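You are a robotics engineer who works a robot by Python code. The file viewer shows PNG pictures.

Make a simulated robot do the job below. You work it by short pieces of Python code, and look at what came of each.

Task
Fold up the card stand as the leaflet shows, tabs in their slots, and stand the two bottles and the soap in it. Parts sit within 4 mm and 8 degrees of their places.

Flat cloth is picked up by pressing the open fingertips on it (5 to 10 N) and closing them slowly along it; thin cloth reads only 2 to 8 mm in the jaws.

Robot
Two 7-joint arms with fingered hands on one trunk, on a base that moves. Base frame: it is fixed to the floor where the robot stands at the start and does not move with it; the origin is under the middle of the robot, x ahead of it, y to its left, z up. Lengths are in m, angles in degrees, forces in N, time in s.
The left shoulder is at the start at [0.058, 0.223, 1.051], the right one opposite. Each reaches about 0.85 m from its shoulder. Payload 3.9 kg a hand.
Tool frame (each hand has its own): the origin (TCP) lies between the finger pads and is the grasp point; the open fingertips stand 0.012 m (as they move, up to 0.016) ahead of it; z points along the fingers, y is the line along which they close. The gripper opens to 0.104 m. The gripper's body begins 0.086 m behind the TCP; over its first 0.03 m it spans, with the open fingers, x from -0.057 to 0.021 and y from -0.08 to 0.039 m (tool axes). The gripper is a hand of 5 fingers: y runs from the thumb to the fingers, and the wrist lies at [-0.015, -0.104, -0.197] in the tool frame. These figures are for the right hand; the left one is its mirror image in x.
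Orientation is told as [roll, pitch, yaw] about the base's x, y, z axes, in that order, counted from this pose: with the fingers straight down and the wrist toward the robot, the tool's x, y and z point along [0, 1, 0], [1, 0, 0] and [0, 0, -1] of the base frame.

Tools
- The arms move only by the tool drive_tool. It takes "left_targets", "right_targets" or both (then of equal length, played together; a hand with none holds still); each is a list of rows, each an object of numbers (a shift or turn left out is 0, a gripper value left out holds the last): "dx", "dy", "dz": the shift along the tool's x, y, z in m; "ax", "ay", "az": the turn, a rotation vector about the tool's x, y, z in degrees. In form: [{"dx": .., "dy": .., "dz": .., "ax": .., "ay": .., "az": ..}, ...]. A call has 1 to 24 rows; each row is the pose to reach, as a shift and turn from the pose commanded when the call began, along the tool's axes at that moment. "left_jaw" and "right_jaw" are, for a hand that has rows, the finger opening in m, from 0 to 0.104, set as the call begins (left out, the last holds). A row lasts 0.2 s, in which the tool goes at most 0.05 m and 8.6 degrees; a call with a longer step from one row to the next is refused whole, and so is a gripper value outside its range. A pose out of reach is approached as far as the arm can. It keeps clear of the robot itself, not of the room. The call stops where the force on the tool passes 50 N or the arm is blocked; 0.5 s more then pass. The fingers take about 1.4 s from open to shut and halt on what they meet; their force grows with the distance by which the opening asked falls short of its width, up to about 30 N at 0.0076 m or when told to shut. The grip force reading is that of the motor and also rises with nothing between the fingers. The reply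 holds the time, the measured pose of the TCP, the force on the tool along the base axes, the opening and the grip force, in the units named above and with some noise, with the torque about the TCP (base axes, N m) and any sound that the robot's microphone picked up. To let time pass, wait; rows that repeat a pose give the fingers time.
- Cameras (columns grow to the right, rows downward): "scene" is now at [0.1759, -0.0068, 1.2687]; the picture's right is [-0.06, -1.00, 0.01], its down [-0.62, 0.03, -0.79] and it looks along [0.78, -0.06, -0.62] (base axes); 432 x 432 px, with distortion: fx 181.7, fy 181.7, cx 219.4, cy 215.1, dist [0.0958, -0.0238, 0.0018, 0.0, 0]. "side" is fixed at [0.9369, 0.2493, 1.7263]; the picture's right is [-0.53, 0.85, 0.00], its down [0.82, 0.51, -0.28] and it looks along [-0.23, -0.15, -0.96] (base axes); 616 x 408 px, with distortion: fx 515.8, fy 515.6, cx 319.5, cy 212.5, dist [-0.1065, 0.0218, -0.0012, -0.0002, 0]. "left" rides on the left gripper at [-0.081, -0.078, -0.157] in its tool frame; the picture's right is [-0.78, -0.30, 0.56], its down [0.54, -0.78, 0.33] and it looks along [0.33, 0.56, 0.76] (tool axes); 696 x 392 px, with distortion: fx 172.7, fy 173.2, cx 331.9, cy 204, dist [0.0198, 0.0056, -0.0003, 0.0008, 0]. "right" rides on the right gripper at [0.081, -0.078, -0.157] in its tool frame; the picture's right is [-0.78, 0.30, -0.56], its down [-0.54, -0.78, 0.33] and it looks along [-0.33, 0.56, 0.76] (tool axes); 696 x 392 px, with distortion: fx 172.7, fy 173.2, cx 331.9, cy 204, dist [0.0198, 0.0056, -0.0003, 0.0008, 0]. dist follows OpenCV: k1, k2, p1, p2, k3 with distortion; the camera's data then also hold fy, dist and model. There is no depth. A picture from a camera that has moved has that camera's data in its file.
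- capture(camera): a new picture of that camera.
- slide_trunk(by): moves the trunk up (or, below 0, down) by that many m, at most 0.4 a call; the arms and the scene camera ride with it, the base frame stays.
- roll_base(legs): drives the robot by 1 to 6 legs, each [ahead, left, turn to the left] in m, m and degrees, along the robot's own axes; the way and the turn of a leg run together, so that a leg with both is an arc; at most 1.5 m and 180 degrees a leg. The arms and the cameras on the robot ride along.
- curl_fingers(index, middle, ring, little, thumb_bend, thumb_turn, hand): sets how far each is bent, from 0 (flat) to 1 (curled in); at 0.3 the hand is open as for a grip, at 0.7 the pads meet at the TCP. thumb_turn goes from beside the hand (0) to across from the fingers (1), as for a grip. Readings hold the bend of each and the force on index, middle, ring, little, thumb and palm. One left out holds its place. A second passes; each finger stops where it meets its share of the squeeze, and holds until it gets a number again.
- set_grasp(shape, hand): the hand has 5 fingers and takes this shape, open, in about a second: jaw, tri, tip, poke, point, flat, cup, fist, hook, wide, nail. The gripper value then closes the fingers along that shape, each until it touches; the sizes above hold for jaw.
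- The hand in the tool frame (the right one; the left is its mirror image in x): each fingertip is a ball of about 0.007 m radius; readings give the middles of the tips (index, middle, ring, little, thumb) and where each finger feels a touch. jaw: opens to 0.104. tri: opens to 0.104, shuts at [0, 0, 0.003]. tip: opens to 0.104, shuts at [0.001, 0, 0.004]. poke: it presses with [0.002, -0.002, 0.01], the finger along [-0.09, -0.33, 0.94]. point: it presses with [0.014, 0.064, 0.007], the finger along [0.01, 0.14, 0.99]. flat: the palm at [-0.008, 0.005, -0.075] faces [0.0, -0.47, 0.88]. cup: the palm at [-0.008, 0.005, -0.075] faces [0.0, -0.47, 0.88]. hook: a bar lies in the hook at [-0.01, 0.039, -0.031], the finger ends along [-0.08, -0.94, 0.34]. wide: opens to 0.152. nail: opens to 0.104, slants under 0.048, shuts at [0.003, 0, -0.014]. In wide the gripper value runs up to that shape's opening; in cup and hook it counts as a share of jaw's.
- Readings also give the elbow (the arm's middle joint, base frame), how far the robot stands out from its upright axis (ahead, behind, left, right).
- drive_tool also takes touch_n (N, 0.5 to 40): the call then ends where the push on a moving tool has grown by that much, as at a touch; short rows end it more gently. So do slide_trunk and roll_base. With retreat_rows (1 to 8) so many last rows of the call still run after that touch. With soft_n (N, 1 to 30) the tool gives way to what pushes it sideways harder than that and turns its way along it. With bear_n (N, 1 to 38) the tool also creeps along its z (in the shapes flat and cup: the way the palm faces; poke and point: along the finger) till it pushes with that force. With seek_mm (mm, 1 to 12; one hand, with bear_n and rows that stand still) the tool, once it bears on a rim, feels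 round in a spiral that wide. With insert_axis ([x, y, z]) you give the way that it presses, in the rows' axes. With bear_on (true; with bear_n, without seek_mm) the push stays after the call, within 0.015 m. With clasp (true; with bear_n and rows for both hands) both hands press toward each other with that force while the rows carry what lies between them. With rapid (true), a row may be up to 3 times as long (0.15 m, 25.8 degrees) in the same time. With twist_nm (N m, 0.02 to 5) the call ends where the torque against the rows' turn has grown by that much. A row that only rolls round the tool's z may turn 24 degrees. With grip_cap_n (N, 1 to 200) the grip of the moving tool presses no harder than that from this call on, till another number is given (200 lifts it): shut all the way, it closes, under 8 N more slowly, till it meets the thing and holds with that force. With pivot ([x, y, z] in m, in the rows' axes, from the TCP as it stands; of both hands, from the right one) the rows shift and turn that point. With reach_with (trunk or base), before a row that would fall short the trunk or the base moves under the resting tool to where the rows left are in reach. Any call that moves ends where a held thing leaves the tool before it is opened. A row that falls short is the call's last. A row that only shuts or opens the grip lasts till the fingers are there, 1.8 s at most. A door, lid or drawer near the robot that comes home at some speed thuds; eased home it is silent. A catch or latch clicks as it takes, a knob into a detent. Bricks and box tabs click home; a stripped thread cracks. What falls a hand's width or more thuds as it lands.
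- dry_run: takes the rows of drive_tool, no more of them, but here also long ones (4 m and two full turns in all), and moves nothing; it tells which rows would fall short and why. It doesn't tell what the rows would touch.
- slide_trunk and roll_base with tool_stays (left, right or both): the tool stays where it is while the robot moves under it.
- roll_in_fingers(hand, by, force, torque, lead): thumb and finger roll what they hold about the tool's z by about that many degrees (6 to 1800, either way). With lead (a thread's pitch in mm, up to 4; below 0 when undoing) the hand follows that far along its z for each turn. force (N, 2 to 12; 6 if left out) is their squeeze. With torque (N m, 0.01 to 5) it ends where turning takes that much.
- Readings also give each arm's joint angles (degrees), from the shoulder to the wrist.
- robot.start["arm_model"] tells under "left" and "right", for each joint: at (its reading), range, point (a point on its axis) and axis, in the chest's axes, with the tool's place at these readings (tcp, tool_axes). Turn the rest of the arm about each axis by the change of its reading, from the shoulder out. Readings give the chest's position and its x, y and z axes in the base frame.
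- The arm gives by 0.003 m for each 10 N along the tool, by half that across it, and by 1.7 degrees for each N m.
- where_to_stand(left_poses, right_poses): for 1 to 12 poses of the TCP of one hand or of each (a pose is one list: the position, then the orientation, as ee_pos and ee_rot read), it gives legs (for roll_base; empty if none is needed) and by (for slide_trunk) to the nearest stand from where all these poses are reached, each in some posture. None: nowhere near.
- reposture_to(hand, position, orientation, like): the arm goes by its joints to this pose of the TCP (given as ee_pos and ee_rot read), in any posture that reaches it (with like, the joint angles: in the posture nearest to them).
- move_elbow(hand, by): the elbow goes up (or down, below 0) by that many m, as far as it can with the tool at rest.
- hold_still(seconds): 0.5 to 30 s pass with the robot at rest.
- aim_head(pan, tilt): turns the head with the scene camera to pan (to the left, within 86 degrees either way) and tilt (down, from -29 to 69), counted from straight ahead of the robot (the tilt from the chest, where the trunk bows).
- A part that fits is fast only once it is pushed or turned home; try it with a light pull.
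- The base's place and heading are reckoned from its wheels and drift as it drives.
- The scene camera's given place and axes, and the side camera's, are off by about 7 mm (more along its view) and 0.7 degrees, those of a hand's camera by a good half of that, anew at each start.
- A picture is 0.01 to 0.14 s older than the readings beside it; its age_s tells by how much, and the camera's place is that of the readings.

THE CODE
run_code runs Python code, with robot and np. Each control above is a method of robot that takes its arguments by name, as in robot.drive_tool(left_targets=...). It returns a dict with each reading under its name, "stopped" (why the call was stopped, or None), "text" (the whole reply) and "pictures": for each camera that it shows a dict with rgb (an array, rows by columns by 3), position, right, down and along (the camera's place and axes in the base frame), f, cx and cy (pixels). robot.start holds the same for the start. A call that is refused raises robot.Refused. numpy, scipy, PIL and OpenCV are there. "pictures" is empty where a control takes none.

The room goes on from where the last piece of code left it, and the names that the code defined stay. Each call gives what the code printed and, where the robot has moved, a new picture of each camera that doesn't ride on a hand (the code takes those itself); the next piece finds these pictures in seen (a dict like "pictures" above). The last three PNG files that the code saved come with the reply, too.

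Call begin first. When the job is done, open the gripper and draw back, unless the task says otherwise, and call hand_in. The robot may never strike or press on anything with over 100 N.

Request:
begin()

```text
The code runs in /workdir/runs/start0.
clock: 0.0
left_ee_pos: [0.4156, 0.1313, 0.9849]
left_ee_rot: [0.0, 0.1, 0.2]
left_wrist_force: [0.1, -0.3, -0.3]
left_wrist_torque: [-0.01, -0.04, 0.0]
left_grip_width: 0.1037
left_finger_force: 0.0
left_shape: jaw
left_bend: [0.3, 0.3, 0.3, 0.3, 0.3, 0.97]
left_finger forces: [0.0, 0.1, 0.0, 0.0, 0.1, 0.0]
left_fingertips: [[-0.0067, 0.0577, 0.003], [0.0114, 0.0594, 0.0047], [0.0276, 0.0605, -0.0002], [0.043, 0.057, -0.0182], [-0.0002, -0.0582, 0.0024]]
left_joint angles: [94.9, 38.4, -53.9, 131.7, 69.4, -115.2, 78.3]
left_elbow: [0.3239, 0.4144, 1.0416]
right_ee_pos: [0.4337, -0.2072, 0.9627]
right_ee_rot: [0.0, 0.1, -0.1]
right_wrist_force: [0.4, -0.7, 1.1]
right_wrist_torque: [-0.02, -0.03, -0.04]
right_grip_width: 0.1037
right_finger_force: 0.1
right_shape: jaw
right_bend: [0.3, 0.3, 0.3, 0.3, 0.3, 0.97]
right_finger forces: [0.0, 0.1, 0.0, 0.0, 0.0, 0.0]
right_fingertips: [[0.0069, 0.0578, 0.0032], [-0.0113, 0.0595, 0.0037], [-0.0278, 0.059, 0.0005], [-0.0424, 0.0576, -0.0193], [0.0002, -0.0592, 0.0022]]
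right_joint angles: [87.7, 54.6, -50.4, 132.3, 68.2, -104.7, 65.3]
right_elbow: [0.2598, -0.4814, 1.0228]
trunk travel left (down, up): [-0.175, 0.216]
robot x, y, heading: [-0.0002, -0.0045, 0.1]
stands out: [0.51, 0.424, 0.49, 0.556]
chest position: [0.0201, 0.0004, 1.0565]
chest axes: [[0.9858, 0.0001, -0.1682], [0.0, 1.0, 0.0004], [0.1682, -0.0004, 0.9858]]
head pan, tilt: [-3.6, 28.5]
at 0 s; pictures: scene, side
```

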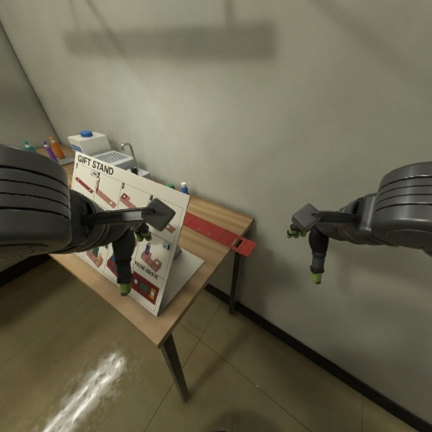

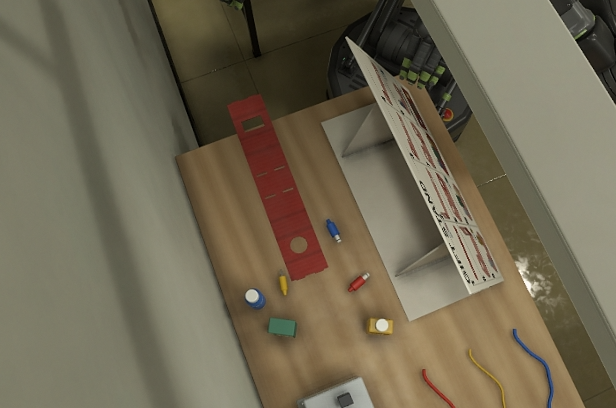

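```python
import numpy as np, cv2
from PIL import Image
print(robot.start.keys())
for k,v in robot.start['pictures'].items():
    print(k,{a:(b if a!='rgb' else b.shape) for a,b in v.items()})
print(robot.start['arm_model'])
def save(img,name,scale=1,crop=None):
    if crop is not None:
        x0,y0,x1,y1=crop; img=img[y0:y1,x0:x1]
    if scale!=1: img=cv2.resize(img,None,fx=scale,fy=scale,interpolation=cv2.INTER_CUBIC)
    Image.fromarray(img).save(name)
save(robot.start['pictures']['scene']['rgb'],'a.png',3)
save(robot.start['pictures']['side']['rgb'],'b.png',2.5)
```

```text
dict_keys(['stopped', 'text', 'clock', 'left_ee_pos', 'left_ee_rot', 'left_wrist_force', 'left_wrist_torque', 'left_grip_width', 'left_finger_force', 'left_shape', 'left_bend', 'left_finger forces', 'left_fingertips', 'left_joint angles', 'left_elbow', 'right_ee_pos', 'right_ee_rot', 'right_wrist_force', 'right_wrist_torque', 'right_grip_width', 'right_finger_force', 'right_shape', 'right_bend', 'right_finger forces', 'right_fingertips', 'right_joint angles', 'right_elbow', 'trunk travel left (down, up)', 'robot x, y, heading', 'stands out', 'chest position', 'chest axes', 'head pan, tilt', 'pictures', 'arm_model'])
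scene {'position': array([ 0.1759, -0.0068,  1.2687]), 'right': array([-0.0626, -0.998 ,  0.0103]), 'down': array([-0.617 ,  0.0306, -0.7863]), 'along': array([ 0.7844, -0.0556, -0.6177]), 'f': 181.7, 'cx': 219.4, 'cy': 215.1, 'fy': 181.7, 'dist': array([ 0.0958, -0.0238,  0.0018,  0.    ,  0.    ]), 'model': 'radial', 'age_s': 0.082, 'rgb': (432, 432, 3)}
right {'position': array([ 0.3562, -0.1243,  1.12  ]), 'right': array([ 0.2974, -0.7756,  0.5566]), 'down': array([-0.7769, -0.5355, -0.3312]), 'along': array([ 0.555 , -0.334 , -0.7619]), 'f': 172.7, 'cx': 331.9, 'cy': 204.0, 'fy': 173.2, 'dist': array([ 0.0198,  0.0056, -0.0003,  0.0008,  0.    ]), 'model': 'radial', 'age_s': 0.082, 'rgb': (392, 696, 3)}
left {'position': array([0.3398, 0.049 , 1.1423]), 'right': array([-0.2949, -0.7766, -0.5567]), 'down': array([-0.7779,  0.5334, -0.3321]), 'along': array([ 0.5549,  0.3352, -0.7614]), 'f': 172.7, 'cx': 331.9, 'cy': 204.0, 'fy': 173.2, 'dist': array([ 0.0198,  0.0056, -0.0003,  0.0008,  0.    ]), 'model': 'radial', 'age_s': 0.097, 'rgb': (392, 696, 3)}
side {'position': array([0.9369, 0.2493, 1.7263]), 'right': array([-0.5296,  0.8483,  0.    ]), 'down': array([ 0.8153,  0.509 , -0.2761]), 'along': array([-0.2342, -0.1462, -0.9611]), 'f': 515.8, 'cx': 319.5, 'cy': 212.5, 'fy': 515.6, 'dist': array([-0.1065,  0.0218, -0.0012, -0.0002,  0.    ]), 'model': 'radial', 'age_s': 0.08, 'rgb': (408, 616, 3)}
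{'left': {'at': [94.93, 38.42, -53.88, 131.67, 69.41, -115.24, 78.32], 'range': [[-66.0, 170.0], [-23.0, 147.0], [-147.0, 147.0], [2.0, 144.0], [-164.0, 164.0], [-115.0, 115.0], [-172.0, 172.0]], 'point': [[0.0382, 0.154, 0.0003], [0.0382, 0.2235, 0.0003], [0.1149, 0.2846, 0.007], [0.3028, 0.4144, 0.0354], [0.3027, 0.3296, 0.086], [0.2648, 0.1475, 0.1737], [0.3049, 0.1475, 0.1359]], 'axis': [[-0.0001, -1.0, 0.0004], [-0.0876, 0.0004, 0.9962], [-0.7805, -0.6215, -0.0684], [0.4357, -0.4622, -0.7723], [0.184, 0.8857, -0.4263], [-0.6716, -0.2034, -0.7125], [-0.7276, -0.0002, 0.686]], 'slides': [False, False, False, False, False, False, False], 'tcp': [0.401, 0.1325, -0.0032], 'tool_axes': [[-0.0008, 1.0, -0.0006], [0.9857, 0.0009, 0.1683], [0.1683, -0.0004, -0.9857]]}, 'right': {'at': [87.72, 54.63, -50.35, 132.3, 68.23, -104.75, 65.31], 'range': [[-66.0, 170.0], [-23.0, 147.0], [-147.0, 147.0], [2.0, 144.0], [-164.0, 164.0], [-115.0, 115.0], [-172.0, 172.0]], 'point': [[0.0382, -0.1531, 0.0005], [0.0382, -0.2226, 0.0005], [0.095, -0.3028, -0.0016], [0.2407, -0.4809, 0.0056], [0.267, -0.4019, 0.0589], [0.2861, -0.2212, 0.1552], [0.3261, -0.2213, 0.1175]], 'axis': [[-0.0001, -1.0, 0.0004], [-0.0382, -0.0004, -0.9993], [0.5783, -0.8155, -0.0218], [-0.4906, -0.3689, 0.7895], [0.0929, 0.8786, 0.4684], [0.6226, -0.4184, 0.6613], [0.7277, -0.0011, -0.6859]], 'slides': [False, False, False, False, False, False, False], 'tcp': [0.4223, -0.2064, -0.0216], 'tool_axes': [[0.0012, 1.0, -0.0003], [0.9857, -0.0012, 0.1684], [0.1684, -0.0005, -0.9857]]}}
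at 0 s; pictures: a.png, b.png
```

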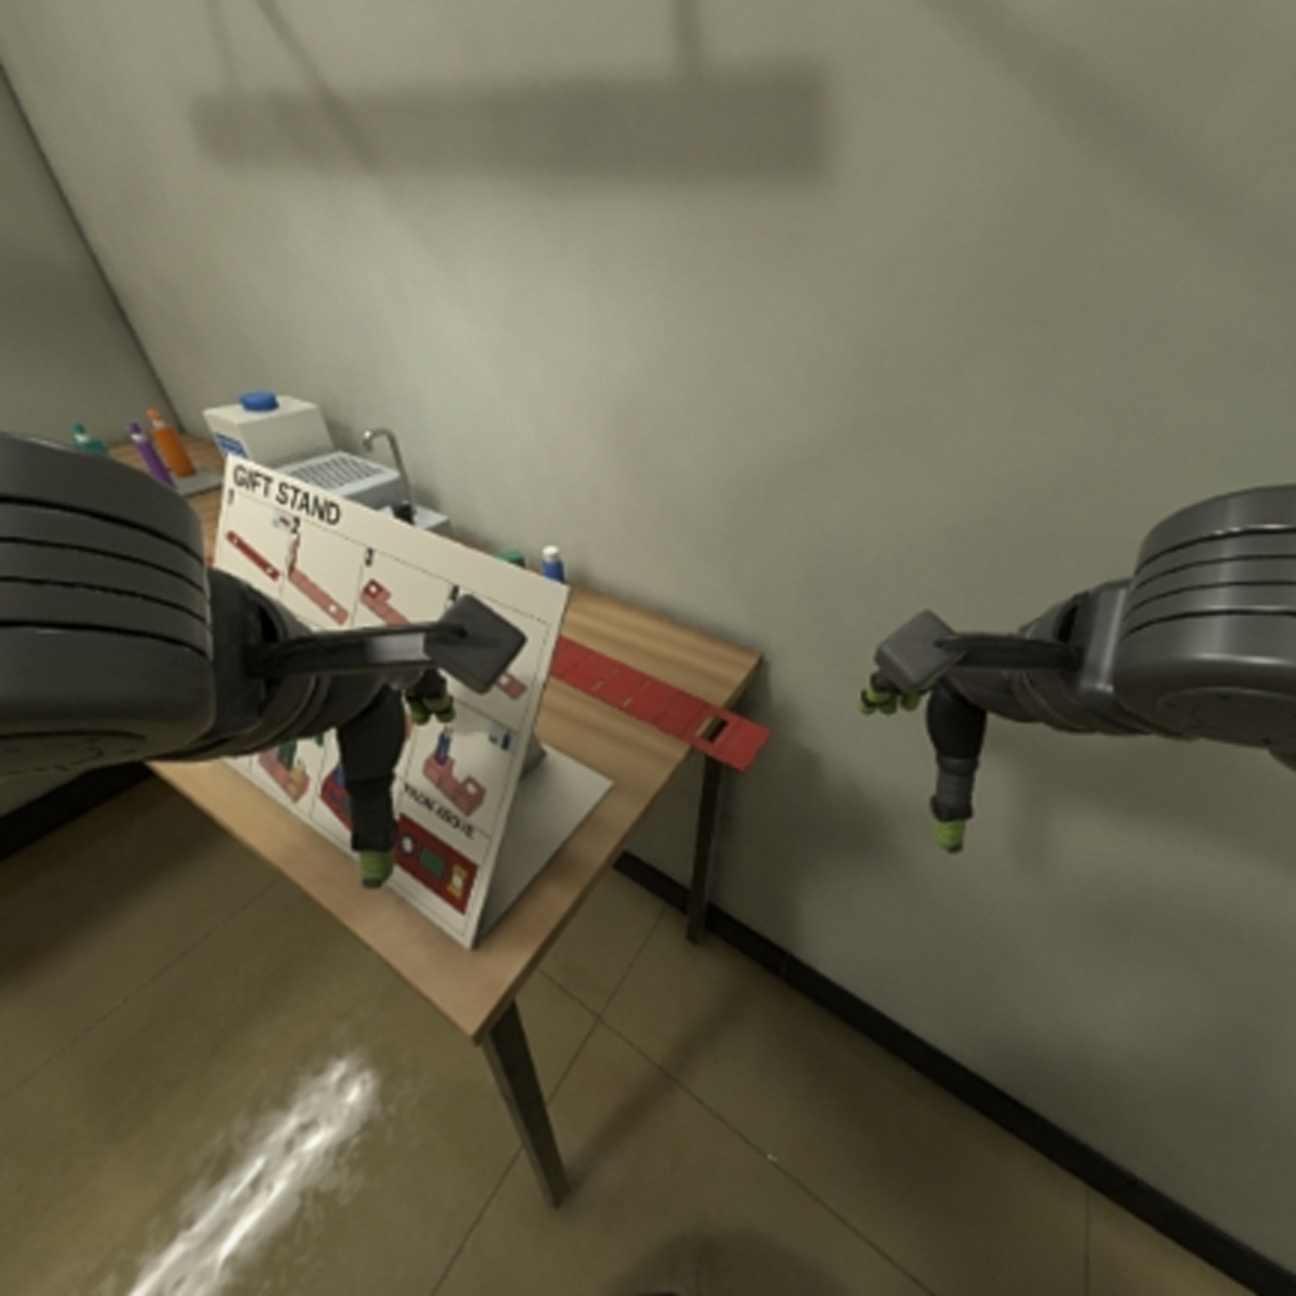

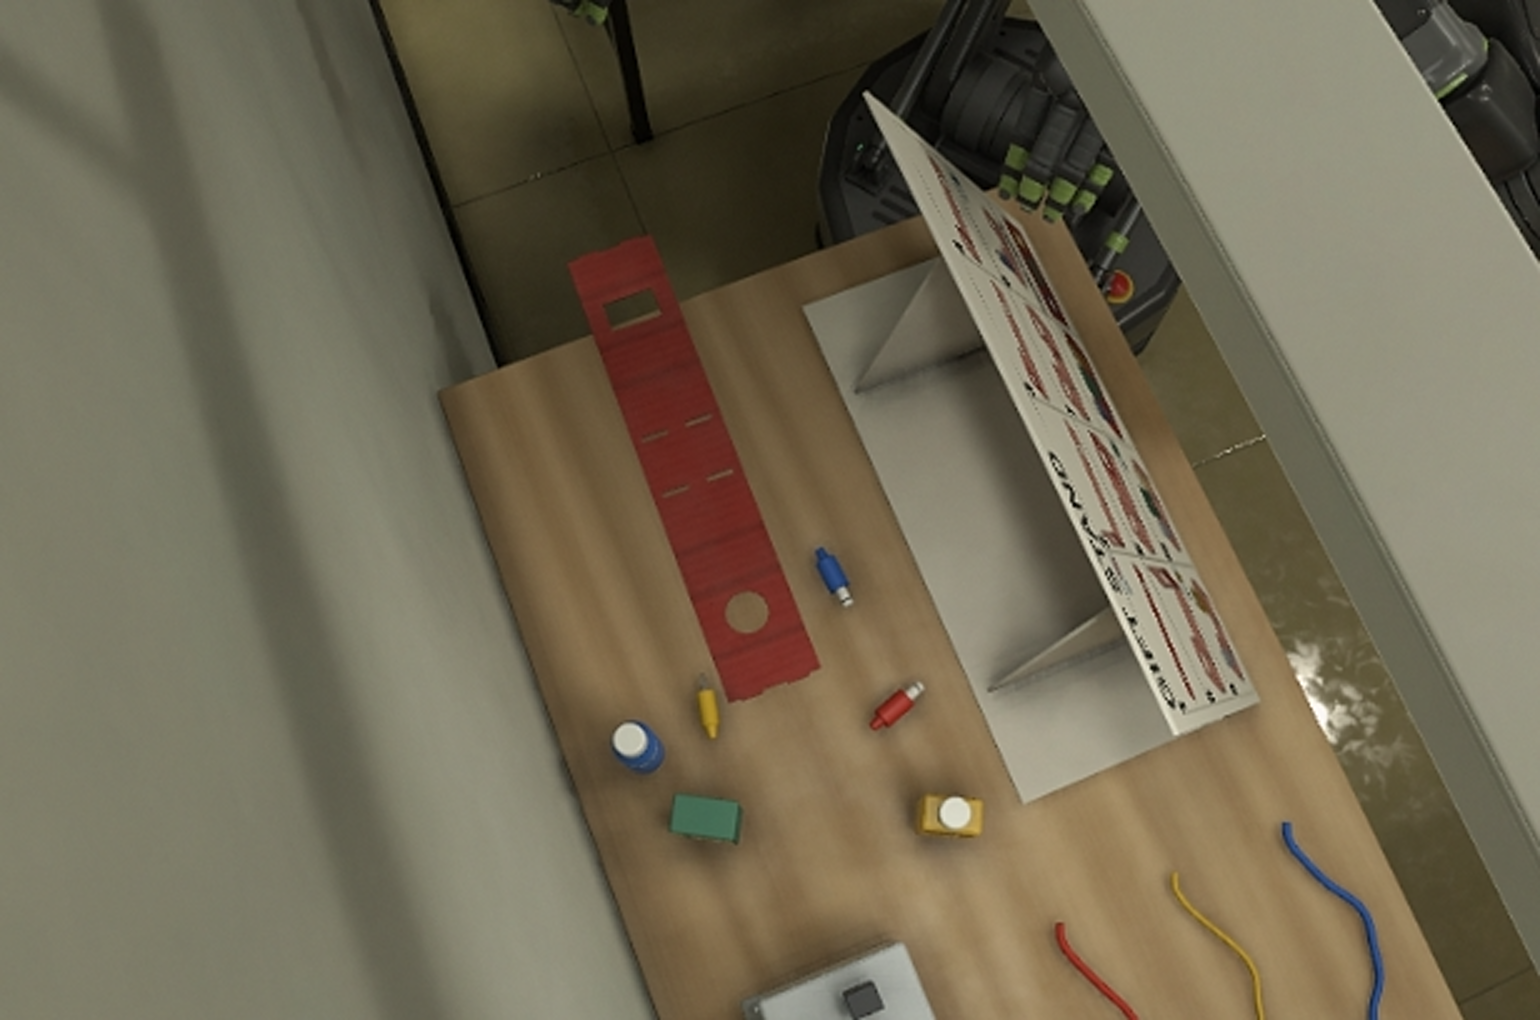

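```python
r=robot.capture(camera='left'); print(r.keys())
save(r['pictures']['left']['rgb'],'a.png',2)
r=robot.capture(camera='right')
save(r['pictures']['right']['rgb'],'b.png',2)
```

```text
dict_keys(['stopped', 'text', 'taken', 'pictures'])
at 0 s; pictures: a.png, b.png
```

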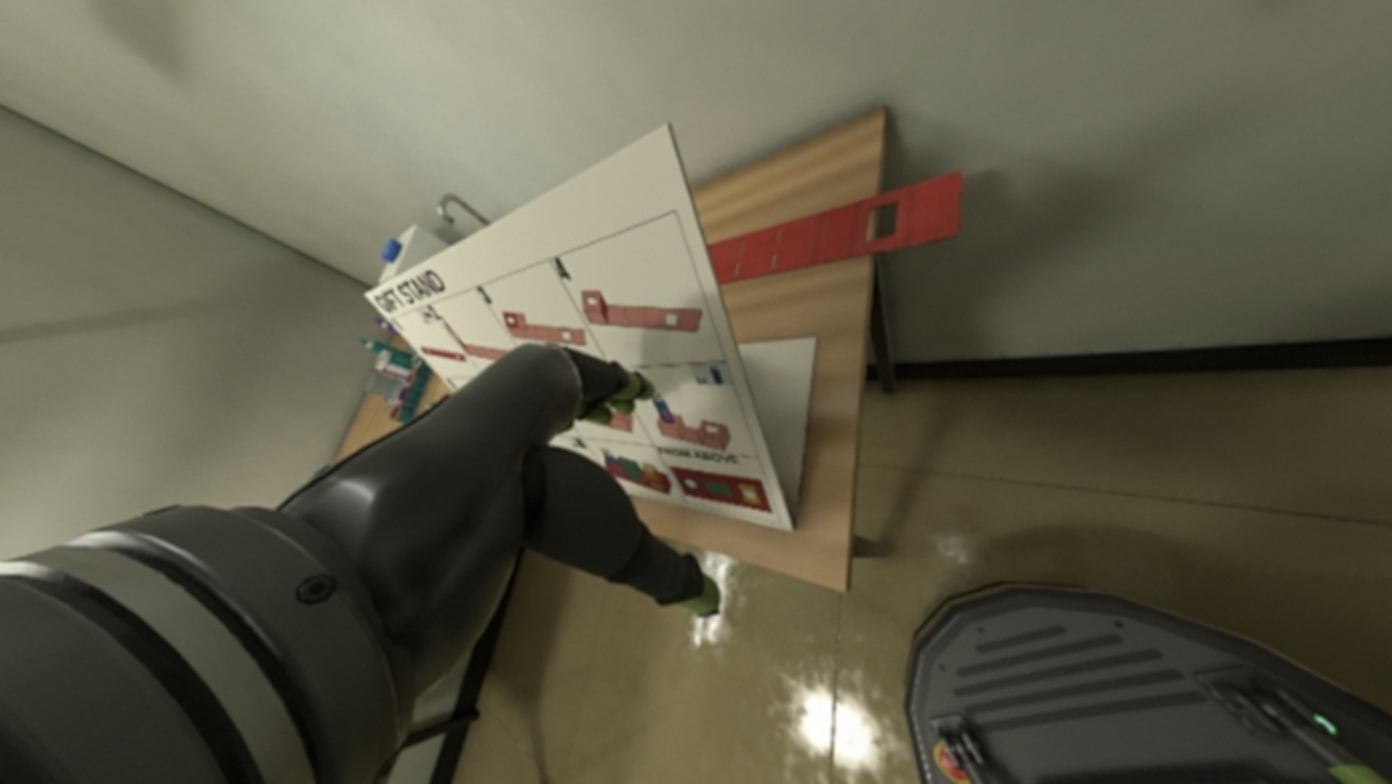

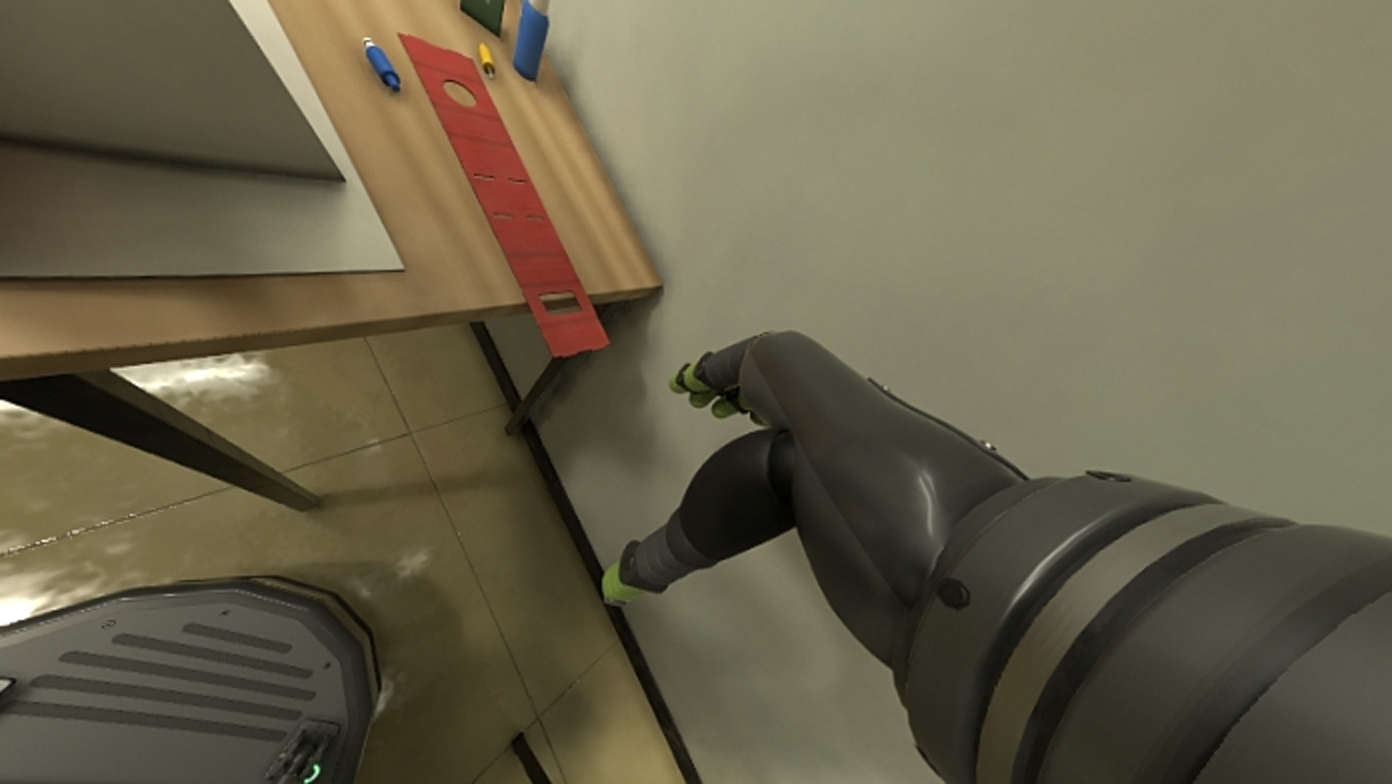

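```python
import time
from scipy.spatial.transform import Rotation as Rot
np.set_printoptions(precision=4,suppress=True,linewidth=160)
def Kmat(p): return np.array([[p['f'],0,p['cx']],[0,p.get('fy',p['f']),p['cy']],[0,0,1.]])
def Rcam(p): return np.array([p['right'],p['down'],p['along']]).T
def ray(p,u,v):
    n=cv2.undistortPointsIter(np.array([[[u,v]]],float),Kmat(p),np.array(p['dist'],float),None,None,(3,100,1e-9))[0,0]
    d=Rcam(p)@np.array([n[0],n[1],1.]); return np.array(p['position'],float),d/np.linalg.norm(d)
def onz(p,u,v,z):
    o,d=ray(p,u,v); return o+d*(z-o[2])/d[2]
def proj(p,X):
    X=np.atleast_2d(np.array(X,float)); c=(X-p['position'])@Rcam(p)
    uv,_=cv2.projectPoints(c,np.zeros(3),np.zeros(3),Kmat(p),np.array(p['dist'],float))
    return uv[:,0]
def tri(obs):
    A=np.zeros((3,3));b=np.zeros(3);rs=[]
    for p,u,v in obs:
        o,d=ray(p,u,v);M=np.eye(3)-np.outer(d,d);A+=M;b+=M@o;rs.append((o,M))
    X=np.linalg.solve(A,b)
    return X,np.array([np.linalg.norm(M@(X-o)) for o,M in rs])
P0=robot.start['pictures']
sc,sd,L,R_=P0['scene'],P0['side'],P0['left'],P0['right']
print('table far corner',tri([(sc,762/3,657/3),(sd,441/2.5,393/2.5),(L,886/2,106/2),(R_,662/2,287/2)]))
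print('table near corner',tri([(sc,474/3,1037/3),(L,848/2,589/2)]))
print('leaflet base corner',tri([(sc,612/3,783/3),(sd,804/2.5,307/2.5),(L,816/2,338/2),(R_,404/2,269/2)]))
print('leaflet top R',tri([(sc,570/3,587/3),(sd,867/2.5,92/2.5),(L,669/2,124/2)]))
print('leaflet top L',tri([(sc,228/3,456/3),(sd,1176/2.5,735/2.5),(L,365/2,294/2)]))
print('leaflet bot R',tri([(sc,472/3,947/3),(L,793/2,529/2)]))
print('card end1',tri([(sc,770/3,732/3),(sd,569/2.5,264/2.5),(L,962/2,172/2),(R_,609/2,344/2)]))
print('card end2',tri([(sc,747/3,770/3),(sd,652/2.5,237/2.5),(L,959/2,236/2),(R_,555/2,358/2)]))
print('card far',tri([(sd,820/2.5,666/2.5),(R_,399/2,34/2)]))
```

```text
table far corner (array([ 0.7614, -0.1944,  0.7946]), array([0.0105, 0.0044, 0.0081, 0.0048]))
table near corner (array([0.3386, 0.1119, 0.7776]), array([0.0028, 0.0028]))
leaflet base corner (array([0.5509, 0.0126, 0.797 ]), array([0.0063, 0.0011, 0.0053, 0.0039]))
leaflet top R (array([0.5181, 0.0343, 1.0609]), array([0.0045, 0.0026, 0.0054]))
leaflet top L (array([0.7624, 0.376 , 1.0656]), array([0.0043, 0.0051, 0.0046]))
leaflet bot R (array([0.3974, 0.1267, 0.7847]), array([0.0012, 0.0012]))
card end1 (array([ 0.617 , -0.1713,  0.7966]), array([0.008 , 0.0039, 0.007 , 0.0049]))
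card end2 (array([ 0.5612, -0.1307,  0.7946]), array([0.0057, 0.0057, 0.0058, 0.0044]))
card far (array([0.79  , 0.1759, 0.8042]), array([0.0002, 0.0002]))
at 0 s; pictures: none, as the robot has not moved
```

```python
S=dict(robot.start)
def upd(r):
    global S
    for k,v in r.items():
        if k not in('pictures',): S[k]=v
    return r
ims=[];PAN={}
for pan,tilt in [(80,35),(40,30),(-45,35),(-85,35)]:
    r=upd(robot.aim_head(pan=pan,tilt=tilt))
    p=robot.capture(camera='scene')['pictures']['scene'];PAN[pan]=p
    ims.append(p['rgb'])
print(r['text'])
save(np.vstack([np.hstack(ims[:2]),np.hstack(ims[2:])]),'a.png',1.6)
r=upd(robot.aim_head(pan=20,tilt=30))
```

```text
clock: 6.9
left_ee_pos: [0.4156, 0.1313, 0.9849]
left_ee_rot: [0.0, 0.1, 0.2]
left_wrist_force: [-1.1, 0.8, 0.6]
left_wrist_torque: [-0.01, 0.03, -0.03]
left_grip_width: 0.1037
left_finger_force: 0.1
left_shape: jaw
left_bend: [0.3, 0.3, 0.3, 0.3, 0.3, 0.97]
left_finger forces: [0.1, 0.1, 0.0, 0.0, 0.0, 0.1]
left_fingertips: [[-0.0067, 0.0577, 0.003], [0.0114, 0.0594, 0.0047], [0.0276, 0.0605, -0.0002], [0.043, 0.057, -0.0182], [-0.0002, -0.0582, 0.0024]]
left_joint angles: [94.9, 38.4, -53.9, 131.6, 69.5, -115.3, 78.3]
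left_elbow: [0.3211, 0.4152, 1.0413]
right_ee_pos: [0.4338, -0.2076, 0.9625]
right_ee_rot: [0.0, 0.1, -0.1]
right_wrist_force: [-0.2, -0.1, 0.3]
right_wrist_torque: [0.03, 0.0, 0.01]
right_grip_width: 0.1037
right_finger_force: 0.0
right_shape: jaw
right_bend: [0.3, 0.3, 0.3, 0.3, 0.3, 0.97]
right_finger forces: [0.0, 0.1, 0.0, 0.1, 0.0, 0.0]
right_fingertips: [[0.0069, 0.0578, 0.0032], [-0.0113, 0.0595, 0.0037], [-0.0278, 0.059, 0.0005], [-0.0424, 0.0576, -0.0193], [0.0002, -0.0592, 0.0022]]
right_joint angles: [87.7, 54.7, -50.3, 132.2, 68.3, -104.7, 65.2]
right_elbow: [0.2558, -0.4808, 1.0212]
trunk travel left (down, up): [-0.175, 0.216]
robot x, y, heading: [-0.0002, -0.0045, 0.1]
stands out: [0.51, 0.424, 0.49, 0.556]
chest position: [0.0201, 0.0003, 1.0565]
chest axes: [[0.9858, 0.0001, -0.1681], [0.0, 1.0, 0.0005], [0.1681, -0.0005, 0.9858]]
head pan, tilt: [-84.9, 34.9]
at 9 s; pictures: scene, side, a.png
```

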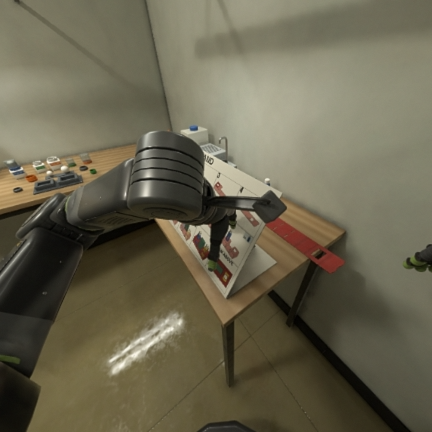

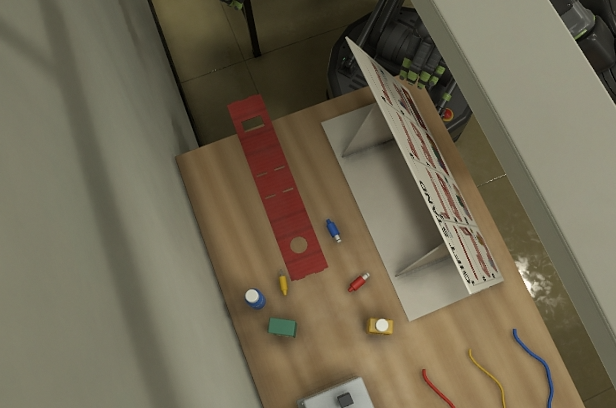

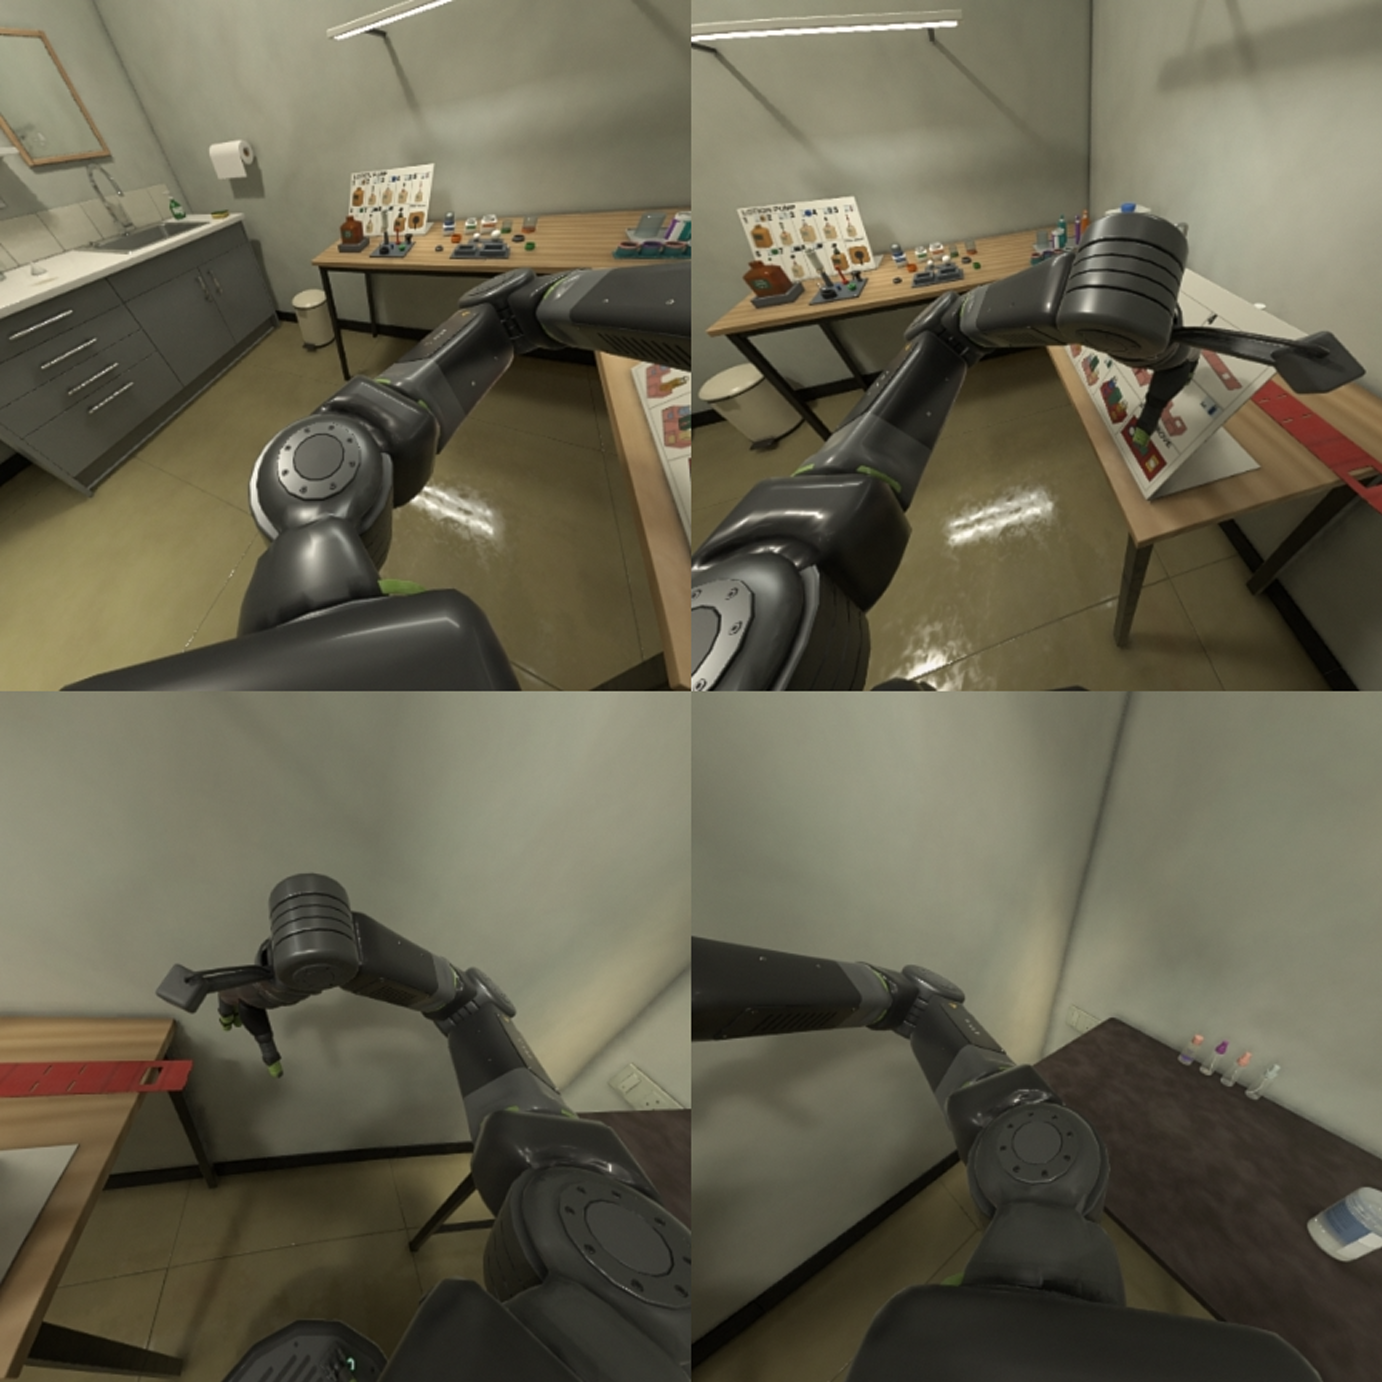

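```python
th=np.radians(54.4)
Uv=np.array([np.cos(th),np.sin(th),0]);Vv=np.array([-np.sin(th),np.cos(th),0])
def UV(X): X=np.array(X);return np.array([X@Uv,X@Vv,X[2]])
def pp(pan,x,y):
    return PAN[pan],(x%691.2)/1.6,(y%691.2)/1.6
for n,a,z in [('dark leg',pp(-45,411,1250),0),('dark edge',pp(-45,580,1112),.75),('dark edge',pp(-85,1112,1210),.75),('dark edge',pp(-85,1218,1312),.75),('dark edge',pp(-85,1045,1062),.75),('dark far',pp(-85,1112,1018),.75),
   ('wall foot',pp(-45,220,1180),0),('wall foot',pp(-45,470,1157),0),('leg',pp(-45,213,1188),0),('leg near',pp(40,1122,643),0),('bench leg',pp(80,348,378),0),('bench edge',pp(80,313,263),.79),('bench edge',pp(80,600,265),.79),('cab',pp(80,90,497),0),('cab',pp(80,278,328),0),
   ('base front',pp(-45,350,1325),.3),('base front',pp(-45,300,1321),.3),('base front',pp(-45,260,1340),.3)]:
    X=onz(*a,z);print(n,X,UV(X))
ZT=0.795
for n,u,v in [('tcorner',441,393),('tedge',1000,187),('tedge near',1460,1020),('tedge near',1070,230),('far edge',655,1015),('lbase',804,307),('lbase2',1024,803),('lbase3',1258,703),('c1',569,264),('c2',652,237),('c3',820,666),('c4',729,701),('blue',645,755),('soap',708,825),('yel',948,822),('plugB',835,578),('plugY',708,708),('plugR',897,706),('box',902,944),('box',747,1000)]:
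    X=onz(sd,u/2.5,v/2.5,ZT);print(n,X,UV(X))
```

```text
dark leg [ 0.1002 -0.5393  0.    ] [-0.3802 -0.3954  0.    ]
dark edge [ 0.0218 -0.7498  0.75  ] [-0.5969 -0.4542  0.75  ]
dark edge [-0.1029 -0.3594  0.75  ] [-0.3521 -0.1256  0.75  ]
dark edge [-0.2405 -0.2553  0.75  ] [-0.3475  0.0469  0.75  ]
dark edge [ 0.0443 -0.7119  0.75  ] [-0.5531 -0.4504  0.75  ]
dark far [-0.1793 -1.0261  0.75  ] [-0.9387 -0.4515  0.75  ]
wall foot [ 0.7599 -0.1592  0.    ] [ 0.3128 -0.7105  0.    ]
wall foot [ 0.1175 -1.0278  0.    ] [-0.7673 -0.6939  0.    ]
leg [ 0.7501 -0.128   0.    ] [ 0.3326 -0.6844  0.    ]
leg near [0.3658 0.1135 0.    ] [ 0.3052 -0.2314  0.    ]
bench leg [0.1054 1.4876 0.    ] [1.2709 0.7803 0.    ]
bench edge [0.0701 1.4614 0.79  ] [1.2291 0.7937 0.79  ]
bench edge [0.9243 0.8501 0.79  ] [ 1.2293 -0.2567  0.79  ]
cab [-1.2524  1.1221  0.    ] [0.1833 1.6715 0.    ]
cab [-0.3757  2.3234  0.    ] [1.6705 1.658  0.    ]
base front [ 0.1278 -0.2098  0.3   ] [-0.0962 -0.2261  0.3   ]
base front [ 0.2122 -0.1319  0.3   ] [ 0.0162 -0.2493  0.3   ]
base front [ 0.2499 -0.0538  0.3   ] [ 0.1018 -0.2345  0.3   ]
tcorner [ 0.7628 -0.1894  0.795 ] [ 0.29   -0.7305  0.795 ]
tedge [0.3724 0.0921 0.795 ] [ 0.2917 -0.2492  0.795 ]
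tedge near [0.7677 0.694  0.795 ] [ 1.0112 -0.2203  0.795 ]
tedge near [0.3765 0.1599 0.795 ] [ 0.3492 -0.2131  0.795 ]
far edge [1.0568 0.2075 0.795 ] [ 0.7839 -0.7385  0.795 ]
lbase [0.5507 0.0131 0.795 ] [ 0.3313 -0.4401  0.795 ]
lbase2 [0.7962 0.3512 0.795 ] [ 0.749 -0.443  0.795]
lbase3 [0.6428 0.4637 0.795 ] [ 0.7512 -0.2527  0.795 ]
c1 [ 0.618  -0.1679  0.795 ] [ 0.2232 -0.6002  0.795 ]
c2 [ 0.5626 -0.1244  0.795 ] [ 0.2263 -0.5299  0.795 ]
c3 [0.7887 0.1751 0.795 ] [ 0.6015 -0.5394  0.795 ]
c4 [0.8456 0.1326 0.795 ] [ 0.6001 -0.6103  0.795 ]
blue [0.9107 0.1026 0.795 ] [ 0.6135 -0.6807  0.795 ]
soap [0.9282 0.168  0.795 ] [ 0.6769 -0.6569  0.795 ]
yel [0.8363 0.3116 0.795 ] [ 0.7401 -0.4986  0.795 ]
plugB [0.7264 0.1497 0.795 ] [ 0.5446 -0.5035  0.795 ]
plugY [0.858  0.1225 0.795 ] [ 0.599  -0.6263  0.795 ]
plugR [0.7842 0.238  0.795 ] [ 0.65   -0.4991  0.795 ]
box [0.9257 0.327  0.795 ] [ 0.8048 -0.5623  0.795 ]
box [1.0145 0.2557 0.795 ] [ 0.7985 -0.676   0.795 ]
at 9 s; pictures: none, as the robot has not moved
```

```python
lib=r'''
R0=np.array([[0,1,0],[1,0,0],[0,0,-1.]])
def rpy2R(e): return Rot.from_euler('xyz',e,degrees=True).as_matrix()@R0
def R2rpy(R): return Rot.from_matrix(R@R0.T).as_euler('xyz',degrees=True)
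def pose(h): return np.array(S[h+'_ee_pos'],float),rpy2R(S[h+'_ee_rot'])
def rv(v): return Rot.from_rotvec(np.radians(v)).as_matrix()
def unit(v): v=np.array(v,float);return v/np.linalg.norm(v)
AM=robot.start['arm_model']
def chest():
    A=np.array(S['chest axes'],float).T
    u,_,vt=np.linalg.svd(A);return np.array(S['chest position'],float),u@vt
_AMc={h:(np.array(AM[h]['point']),np.array([unit(a) for a in AM[h]['axis']]),np.array(AM[h]['at']),np.array(AM[h]['tcp']),np.array(AM[h]['tool_axes']).T,np.array(AM[h]['range'])) for h in AM}
def _rod(a,t):
    K=np.array([[0,-a[2],a[1]],[a[2],0,-a[0]],[-a[1],a[0],0]]);return np.eye(3)+np.sin(t)*K+(1-np.cos(t))*K@K
def fk(h,q,ch=None):
    P,A,at,tcp,TA,_=_AMc[h]
    cp,cR=ch if ch is not None else chest()
    R=cR.copy();t=cp.copy();pts=[];axs=[]
    for i in range(7):
        pts.append(R@P[i]+t);axs.append(R@A[i])
        Ri=_rod(A[i],np.radians(q[i]-at[i]))
        t=t+R@(P[i]-Ri@P[i]);R=R@Ri
    return R@tcp+t,R@TA,np.array(pts),np.array(axs)
def ik(h,p,R,q0,ch=None,it=80,marg=1):
    q=np.array(q0,float);rg=_AMc[h][5];ch=ch if ch is not None else chest()
    lo,hi=rg[:,0]+marg,rg[:,1]-marg;q=np.clip(q,lo,hi)
    for k in range(it):
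        pp_,RR,pts,axs=fk(h,q,ch)
        e=np.r_[p-pp_,0.25*Rot.from_matrix(R@RR.T).as_rotvec()]
        if np.linalg.norm(e)<2e-4:break
        J=np.vstack([np.cross(axs,pp_-pts).T,0.25*axs.T])
        for _ in range(3):
            dq=J.T@np.linalg.solve(J@J.T+4e-4*np.eye(6),e)
            bl=((q<=lo+1e-6)&(dq<0))|((q>=hi-1e-6)&(dq>0))
            if not bl.any():break
            J[:,bl]=0
        dq=np.degrees(dq);m=np.abs(dq).max()
        if m>15:dq*=15/m
        q=np.clip(q+dq,lo,hi)
    return q,np.linalg.norm(e)
def row(p0,R0_,p,R):
    d=R0_.T@(p-p0);a=np.degrees(Rot.from_matrix(R0_.T@R).as_rotvec())
    return dict(dx=float(d[0]),dy=float(d[1]),dz=float(d[2]),ax=float(a[0]),ay=float(a[1]),az=float(a[2]))
def interp(p0,Ra,p1,Rb,step=0.03,astep=6,n=None):
    a=Rot.from_matrix(Ra.T@Rb).as_rotvec()
    if n is None: n=max(1,int(np.ceil(max(np.linalg.norm(p1-p0)/step,np.degrees(np.linalg.norm(a))/astep))))
    return [(p0+(p1-p0)*k/n,Ra@Rot.from_rotvec(a*k/n).as_matrix()) for k in range(1,n+1)]
def brief(h):
    p,R=pose(h)
    print(h,'t',S['clock'],'UV',UV(p),'rot',S[h+'_ee_rot'],'F',S[h+'_wrist_force'],'w',S[h+'_grip_width'],'ff',S[h+'_finger_force'],S[h+'_finger forces'],'q',S[h+'_joint angles'],'elb',UV(S[h+'_elbow']),'stop',S['stopped'])
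def follow(h,poses,jaw=None,base=None,**kw):
    i=0;r=None
    while i<len(poses):
        p0,Ra=base if base is not None else pose(h)
        ch=poses[i:i+24];i+=24
        a={h+'_targets':[row(p0,Ra,p,R) for p,R in ch]}
        if jaw is not None:a[h+'_jaw']=jaw
        r=upd(robot.drive_tool(**a,**kw))
        if base is not None: base=ch[-1]
        if r['stopped']:print('STOP',r['stopped']);break
    return r
def goto(h,p=None,R=None,step=0.03,astep=6,**kw):
    p0,Ra=pose(h)
    p=p0 if p is None else np.array(p,float);R=Ra if R is None else R
    return follow(h,interp(p0,Ra,p,R,step,astep),**kw)
def dry(h,p,R):
    p0,Ra=pose(h)
    r=robot.dry_run(**{h+'_targets':[row(p0,Ra,np.array(p),R)]});return r['text']
def cap(c): return robot.capture(camera=c)['pictures'][c]
def W(u,v,z): return u*Uv+v*Vv+np.array([0,0,z])
CAM={'left':(np.array([-0.081,-0.078,-0.157]),np.array([[-0.78,-0.30,0.56],[0.54,-0.78,0.33],[0.33,0.56,0.76]]).T),
     'right':(np.array([0.081,-0.078,-0.157]),np.array([[-0.78,0.30,-0.56],[-0.54,-0.78,0.33],[-0.33,0.56,0.76]]).T)}
'''
exec(lib)
for h in('left','right'):
    p,R,pts,axs=fk(h,S[h+'_joint angles']);print(p,pose(h)[0],R2rpy(R));print(pts)
    p0,Ra=pose(h)
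    c=P0[h];CAM[h]=(Ra.T@(c['position']-p0),Ra.T@Rcam(c));print(CAM[h])
print(dry('left',pose('left')[0]+[-0.05,0.1,0],pose('left')[1]))
```

```text
[0.4147 0.1331 0.9856] [0.4156 0.1314 0.9849] [0.0607 0.1544 0.0682]
[[0.0578 0.1544 1.0504]
 [0.0578 0.2239 1.0505]
 [0.1346 0.285  1.0442]
 [0.3246 0.4147 1.0405]
 [0.3331 0.3299 1.0904]
 [0.3108 0.1478 1.1832]
 [0.3438 0.1478 1.1391]]
(array([-0.0821, -0.0764, -0.1573]), array([[-0.7756,  0.5361,  0.3333],
       [-0.2966, -0.7755,  0.5574],
       [ 0.5572,  0.3335,  0.7604]]))
[ 0.4326 -0.2062  0.9642] [ 0.4337 -0.2076  0.9626] [-0.0095  0.0019  0.0061]
[[ 0.0578 -0.1527  1.0505]
 [ 0.0578 -0.2222  1.0505]
 [ 0.1134 -0.3025  1.0388]
 [ 0.258  -0.4807  1.0214]
 [ 0.293  -0.4018  1.0696]
 [ 0.3282 -0.2212  1.1614]
 [ 0.3613 -0.2213  1.1175]]
(array([ 0.0832, -0.0779, -0.1573]), array([[-0.7751, -0.5369, -0.333 ],
       [ 0.2978, -0.7754,  0.5569],
       [-0.5571,  0.3326,  0.7609]]))
every row is in reach
left fingertips at the last pose, as now bent (base frame): [[0.424, 0.226, 0.983], [0.425, 0.243, 0.982], [0.426, 0.26, 0.986], [0.423, 0.275, 1.005], [0.307, 0.232, 0.984]]
at 9 s; pictures: scene, side
```

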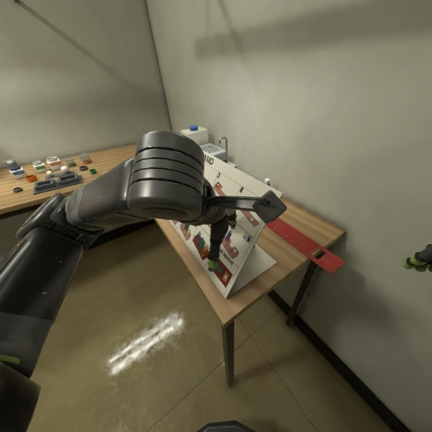

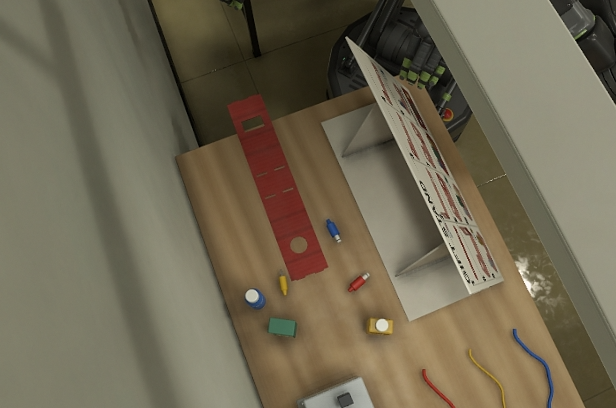

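```python
lib2=r'''
def handpts(h,shape='jaw'):
    # spheres (x,y,z,r) in the tool frame, right hand
    s=[(0.006,0.059,0.003,.009),(-0.011,0.059,0.004,.009),(-0.028,0.06,0,.009),(-0.043,0.057,-0.019,.009),(0,-0.06,0.002,.009),(0,-0.045,-0.04,.015),(0,-0.03,-0.08,.022),
       (0.008,0.06,-0.04,.014),(-0.043,0.055,-0.05,.014),(0.005,0.03,-0.085,.02),(-0.04,0.03,-0.085,.02),(-0.015,-0.02,-0.11,.04),(-0.015,-0.06,-0.145,.045),(-0.015,-0.104,-0.197,.05),(0.088,-0.085,-0.165,.025),(0.05,-0.085,-0.17,.02)]
    s=np.array(s)
    if h=='left':s[:,0]*=-1
    return s
def bodyspheres(h,q,ch=None):
    p,R,pts,axs=fk(h,q,ch);s=handpts(h)
    C=[p+s[:,:3]@R.T];r=[s[:,3]]
    C.append(np.array([pts[1]+(pts[3]-pts[1])*t for t in np.linspace(0,1,5)]));r.append(np.full(5,.065))
    C.append(np.array([pts[3]+(pts[5]-pts[3])*t for t in np.linspace(0,1,6)]));r.append(np.full(6,.05))
    C.append(np.array([pts[5]+axs[5]*0.025,pts[5]-axs[5]*0.025]));r.append(np.full(2,.045))
    return np.vstack(C),np.concatenate(r)
LB=np.array([-0.252,0.795]);LT=np.array([-0.402,1.063]);LU=(0.33,0.752)
def d_leaf(C):
    u=C@Uv;v=C@Vv;z=C[:,2]
    e=LT-LB;t=np.clip(((v-LB[0])*e[0]+(z-LB[1])*e[1])/(e@e),0,1)
    d2=(v-LB[0]-t*e[0])**2+(z-LB[1]-t*e[1])**2
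    du=np.maximum(0,np.maximum(LU[0]-u,u-LU[1]))
    return np.sqrt(d2+du**2)
def d_table(C):
    u=C@Uv;v=C@Vv;z=C[:,2]
    a=np.stack([0.29-u,v+0.213,z-ZT],1);return np.where((a<0).all(1),a.max(1),np.linalg.norm(np.maximum(a,0),axis=1))
VW=-0.738
def d_wall(C): return C@Vv-VW
def clear(h,q,ch=None):
    C,r=bodyspheres(h,q,ch)
    return np.array([(d_leaf(C)-r).min(),(d_table(C)-r).min(),(d_wall(C)-r).min()])
def leafpt(u,t): 
    a=LB+(LT-LB)*t;return W(u,a[0],a[1])
NL=unit(W(0,0.268,0.15))
def viewpose(h,tgt,nrm,d,px,spin):
    # camera at tgt+d*nrm, tgt seen at pixel px; spin about the view line
    cpos=tgt+d*nrm;dc=unit([(px[0]-331.9)/172.7,(px[1]-204)/173.2,1])
    dt=CAM[h][1]@dc
    Ra=Rot.align_vectors([-nrm,np.array([0,0,-1.])],[dt,np.array([0,0,1.])],weights=[1e4,1])[0].as_matrix()
    R=rv(nrm*spin)@Ra
    return cpos-R@CAM[h][0],R
'''
exec(lib2)
for u in (0.44,0.54,0.64):
  for d in(0.17,):
    for spin in(-40,-20,0,20,40):
        p,R=viewpose('left',leafpt(u,0.45),NL,d,(440,110),spin)
        q,e=ik('left',p,R,S['left_joint angles'])
        print(u,d,spin,R2rpy(R).round(),UV(p),round(e,4),clear('left',q),q.round())
```

```text
0.44 0.17 -40 [ 27. -23. -37.] [ 0.582  -0.2856  0.9349] 0.0001 [-0.0078  0.1057  0.3871] [ 73.  74. -57. 119.  48. -44.  16.]
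0.44 0.17 -20 [  9. -21. -20.] [ 0.5735 -0.2619  0.8926] 0.0 [-0.0078  0.0653  0.4112] [ 66.  76. -55. 119.  51. -46.  31.]
0.44 0.17 0 [ -8. -14.  -5.] [ 0.549  -0.241   0.8553] 0.0001 [-0.0078  0.0396  0.4349] [ 60.  79. -53. 121.  54. -47.  47.]
0.44 0.17 20 [-22.  -4.   7.] [ 0.5113 -0.2255  0.8275] 0.0001 [-0.0078  0.017   0.4555] [ 53.  80. -51. 124.  58. -47.  64.]
0.44 0.17 40 [-34.   9.  16.] [ 0.465  -0.2172  0.8127] 0.0001 [-0.0078 -0.0161  0.4703] [ 46.  81. -48. 128.  61. -47.  82.]
0.54 0.17 -40 [ 27. -23. -37.] [ 0.682  -0.2856  0.9349] 0.0001 [-0.0078  0.1057  0.3871] [ 74.  72. -57.  99.  68. -36. -10.]
0.54 0.17 -20 [  9. -21. -20.] [ 0.6735 -0.2619  0.8926] 0.0 [-0.0078  0.0653  0.4112] [ 68.  74. -54.  99.  69. -40.   6.]
0.54 0.17 0 [ -8. -14.  -5.] [ 0.649  -0.241   0.8553] 0.0001 [-0.0078  0.0396  0.4349] [ 62.  76. -52. 101.  72. -42.  22.]
0.54 0.17 20 [-22.  -4.   7.] [ 0.6113 -0.2255  0.8275] 0.0001 [-0.0078  0.017   0.4555] [ 56.  78. -50. 104.  76. -44.  39.]
0.54 0.17 40 [-34.   9.  16.] [ 0.565  -0.2172  0.8127] 0.0 [-0.0078 -0.0161  0.4703] [ 50.  80. -48. 108.  81. -45.  56.]
0.64 0.17 -40 [ 27. -23. -37.] [ 0.782  -0.2856  0.9349] 0.0001 [0.0144 0.1057 0.3871] [ 77.  64. -53.  72.  89. -38. -43.]
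0.64 0.17 -20 [  9. -21. -20.] [ 0.7735 -0.2619  0.8926] 0.0001 [0.0201 0.0653 0.4112] [ 73.  65. -51.  72.  87. -42. -24.]
0.64 0.17 0 [ -8. -14.  -5.] [ 0.749  -0.241   0.8553] 0.0001 [0.0114 0.0396 0.435 ] [ 68.  67. -49.  74.  88. -46.  -5.]
0.64 0.17 20 [-22.  -4.   7.] [ 0.7113 -0.2255  0.8275] 0.0 [-0.0078  0.017   0.4555] [ 62.  69. -48.  79.  90. -49.  13.]
0.64 0.17 40 [-34.   9.  16.] [ 0.665  -0.2172  0.8127] 0.0 [-0.0078 -0.0161  0.4703] [ 56.  72. -46.  84.  94. -52.  32.]
at 9 s; pictures: none, as the robot has not moved
```

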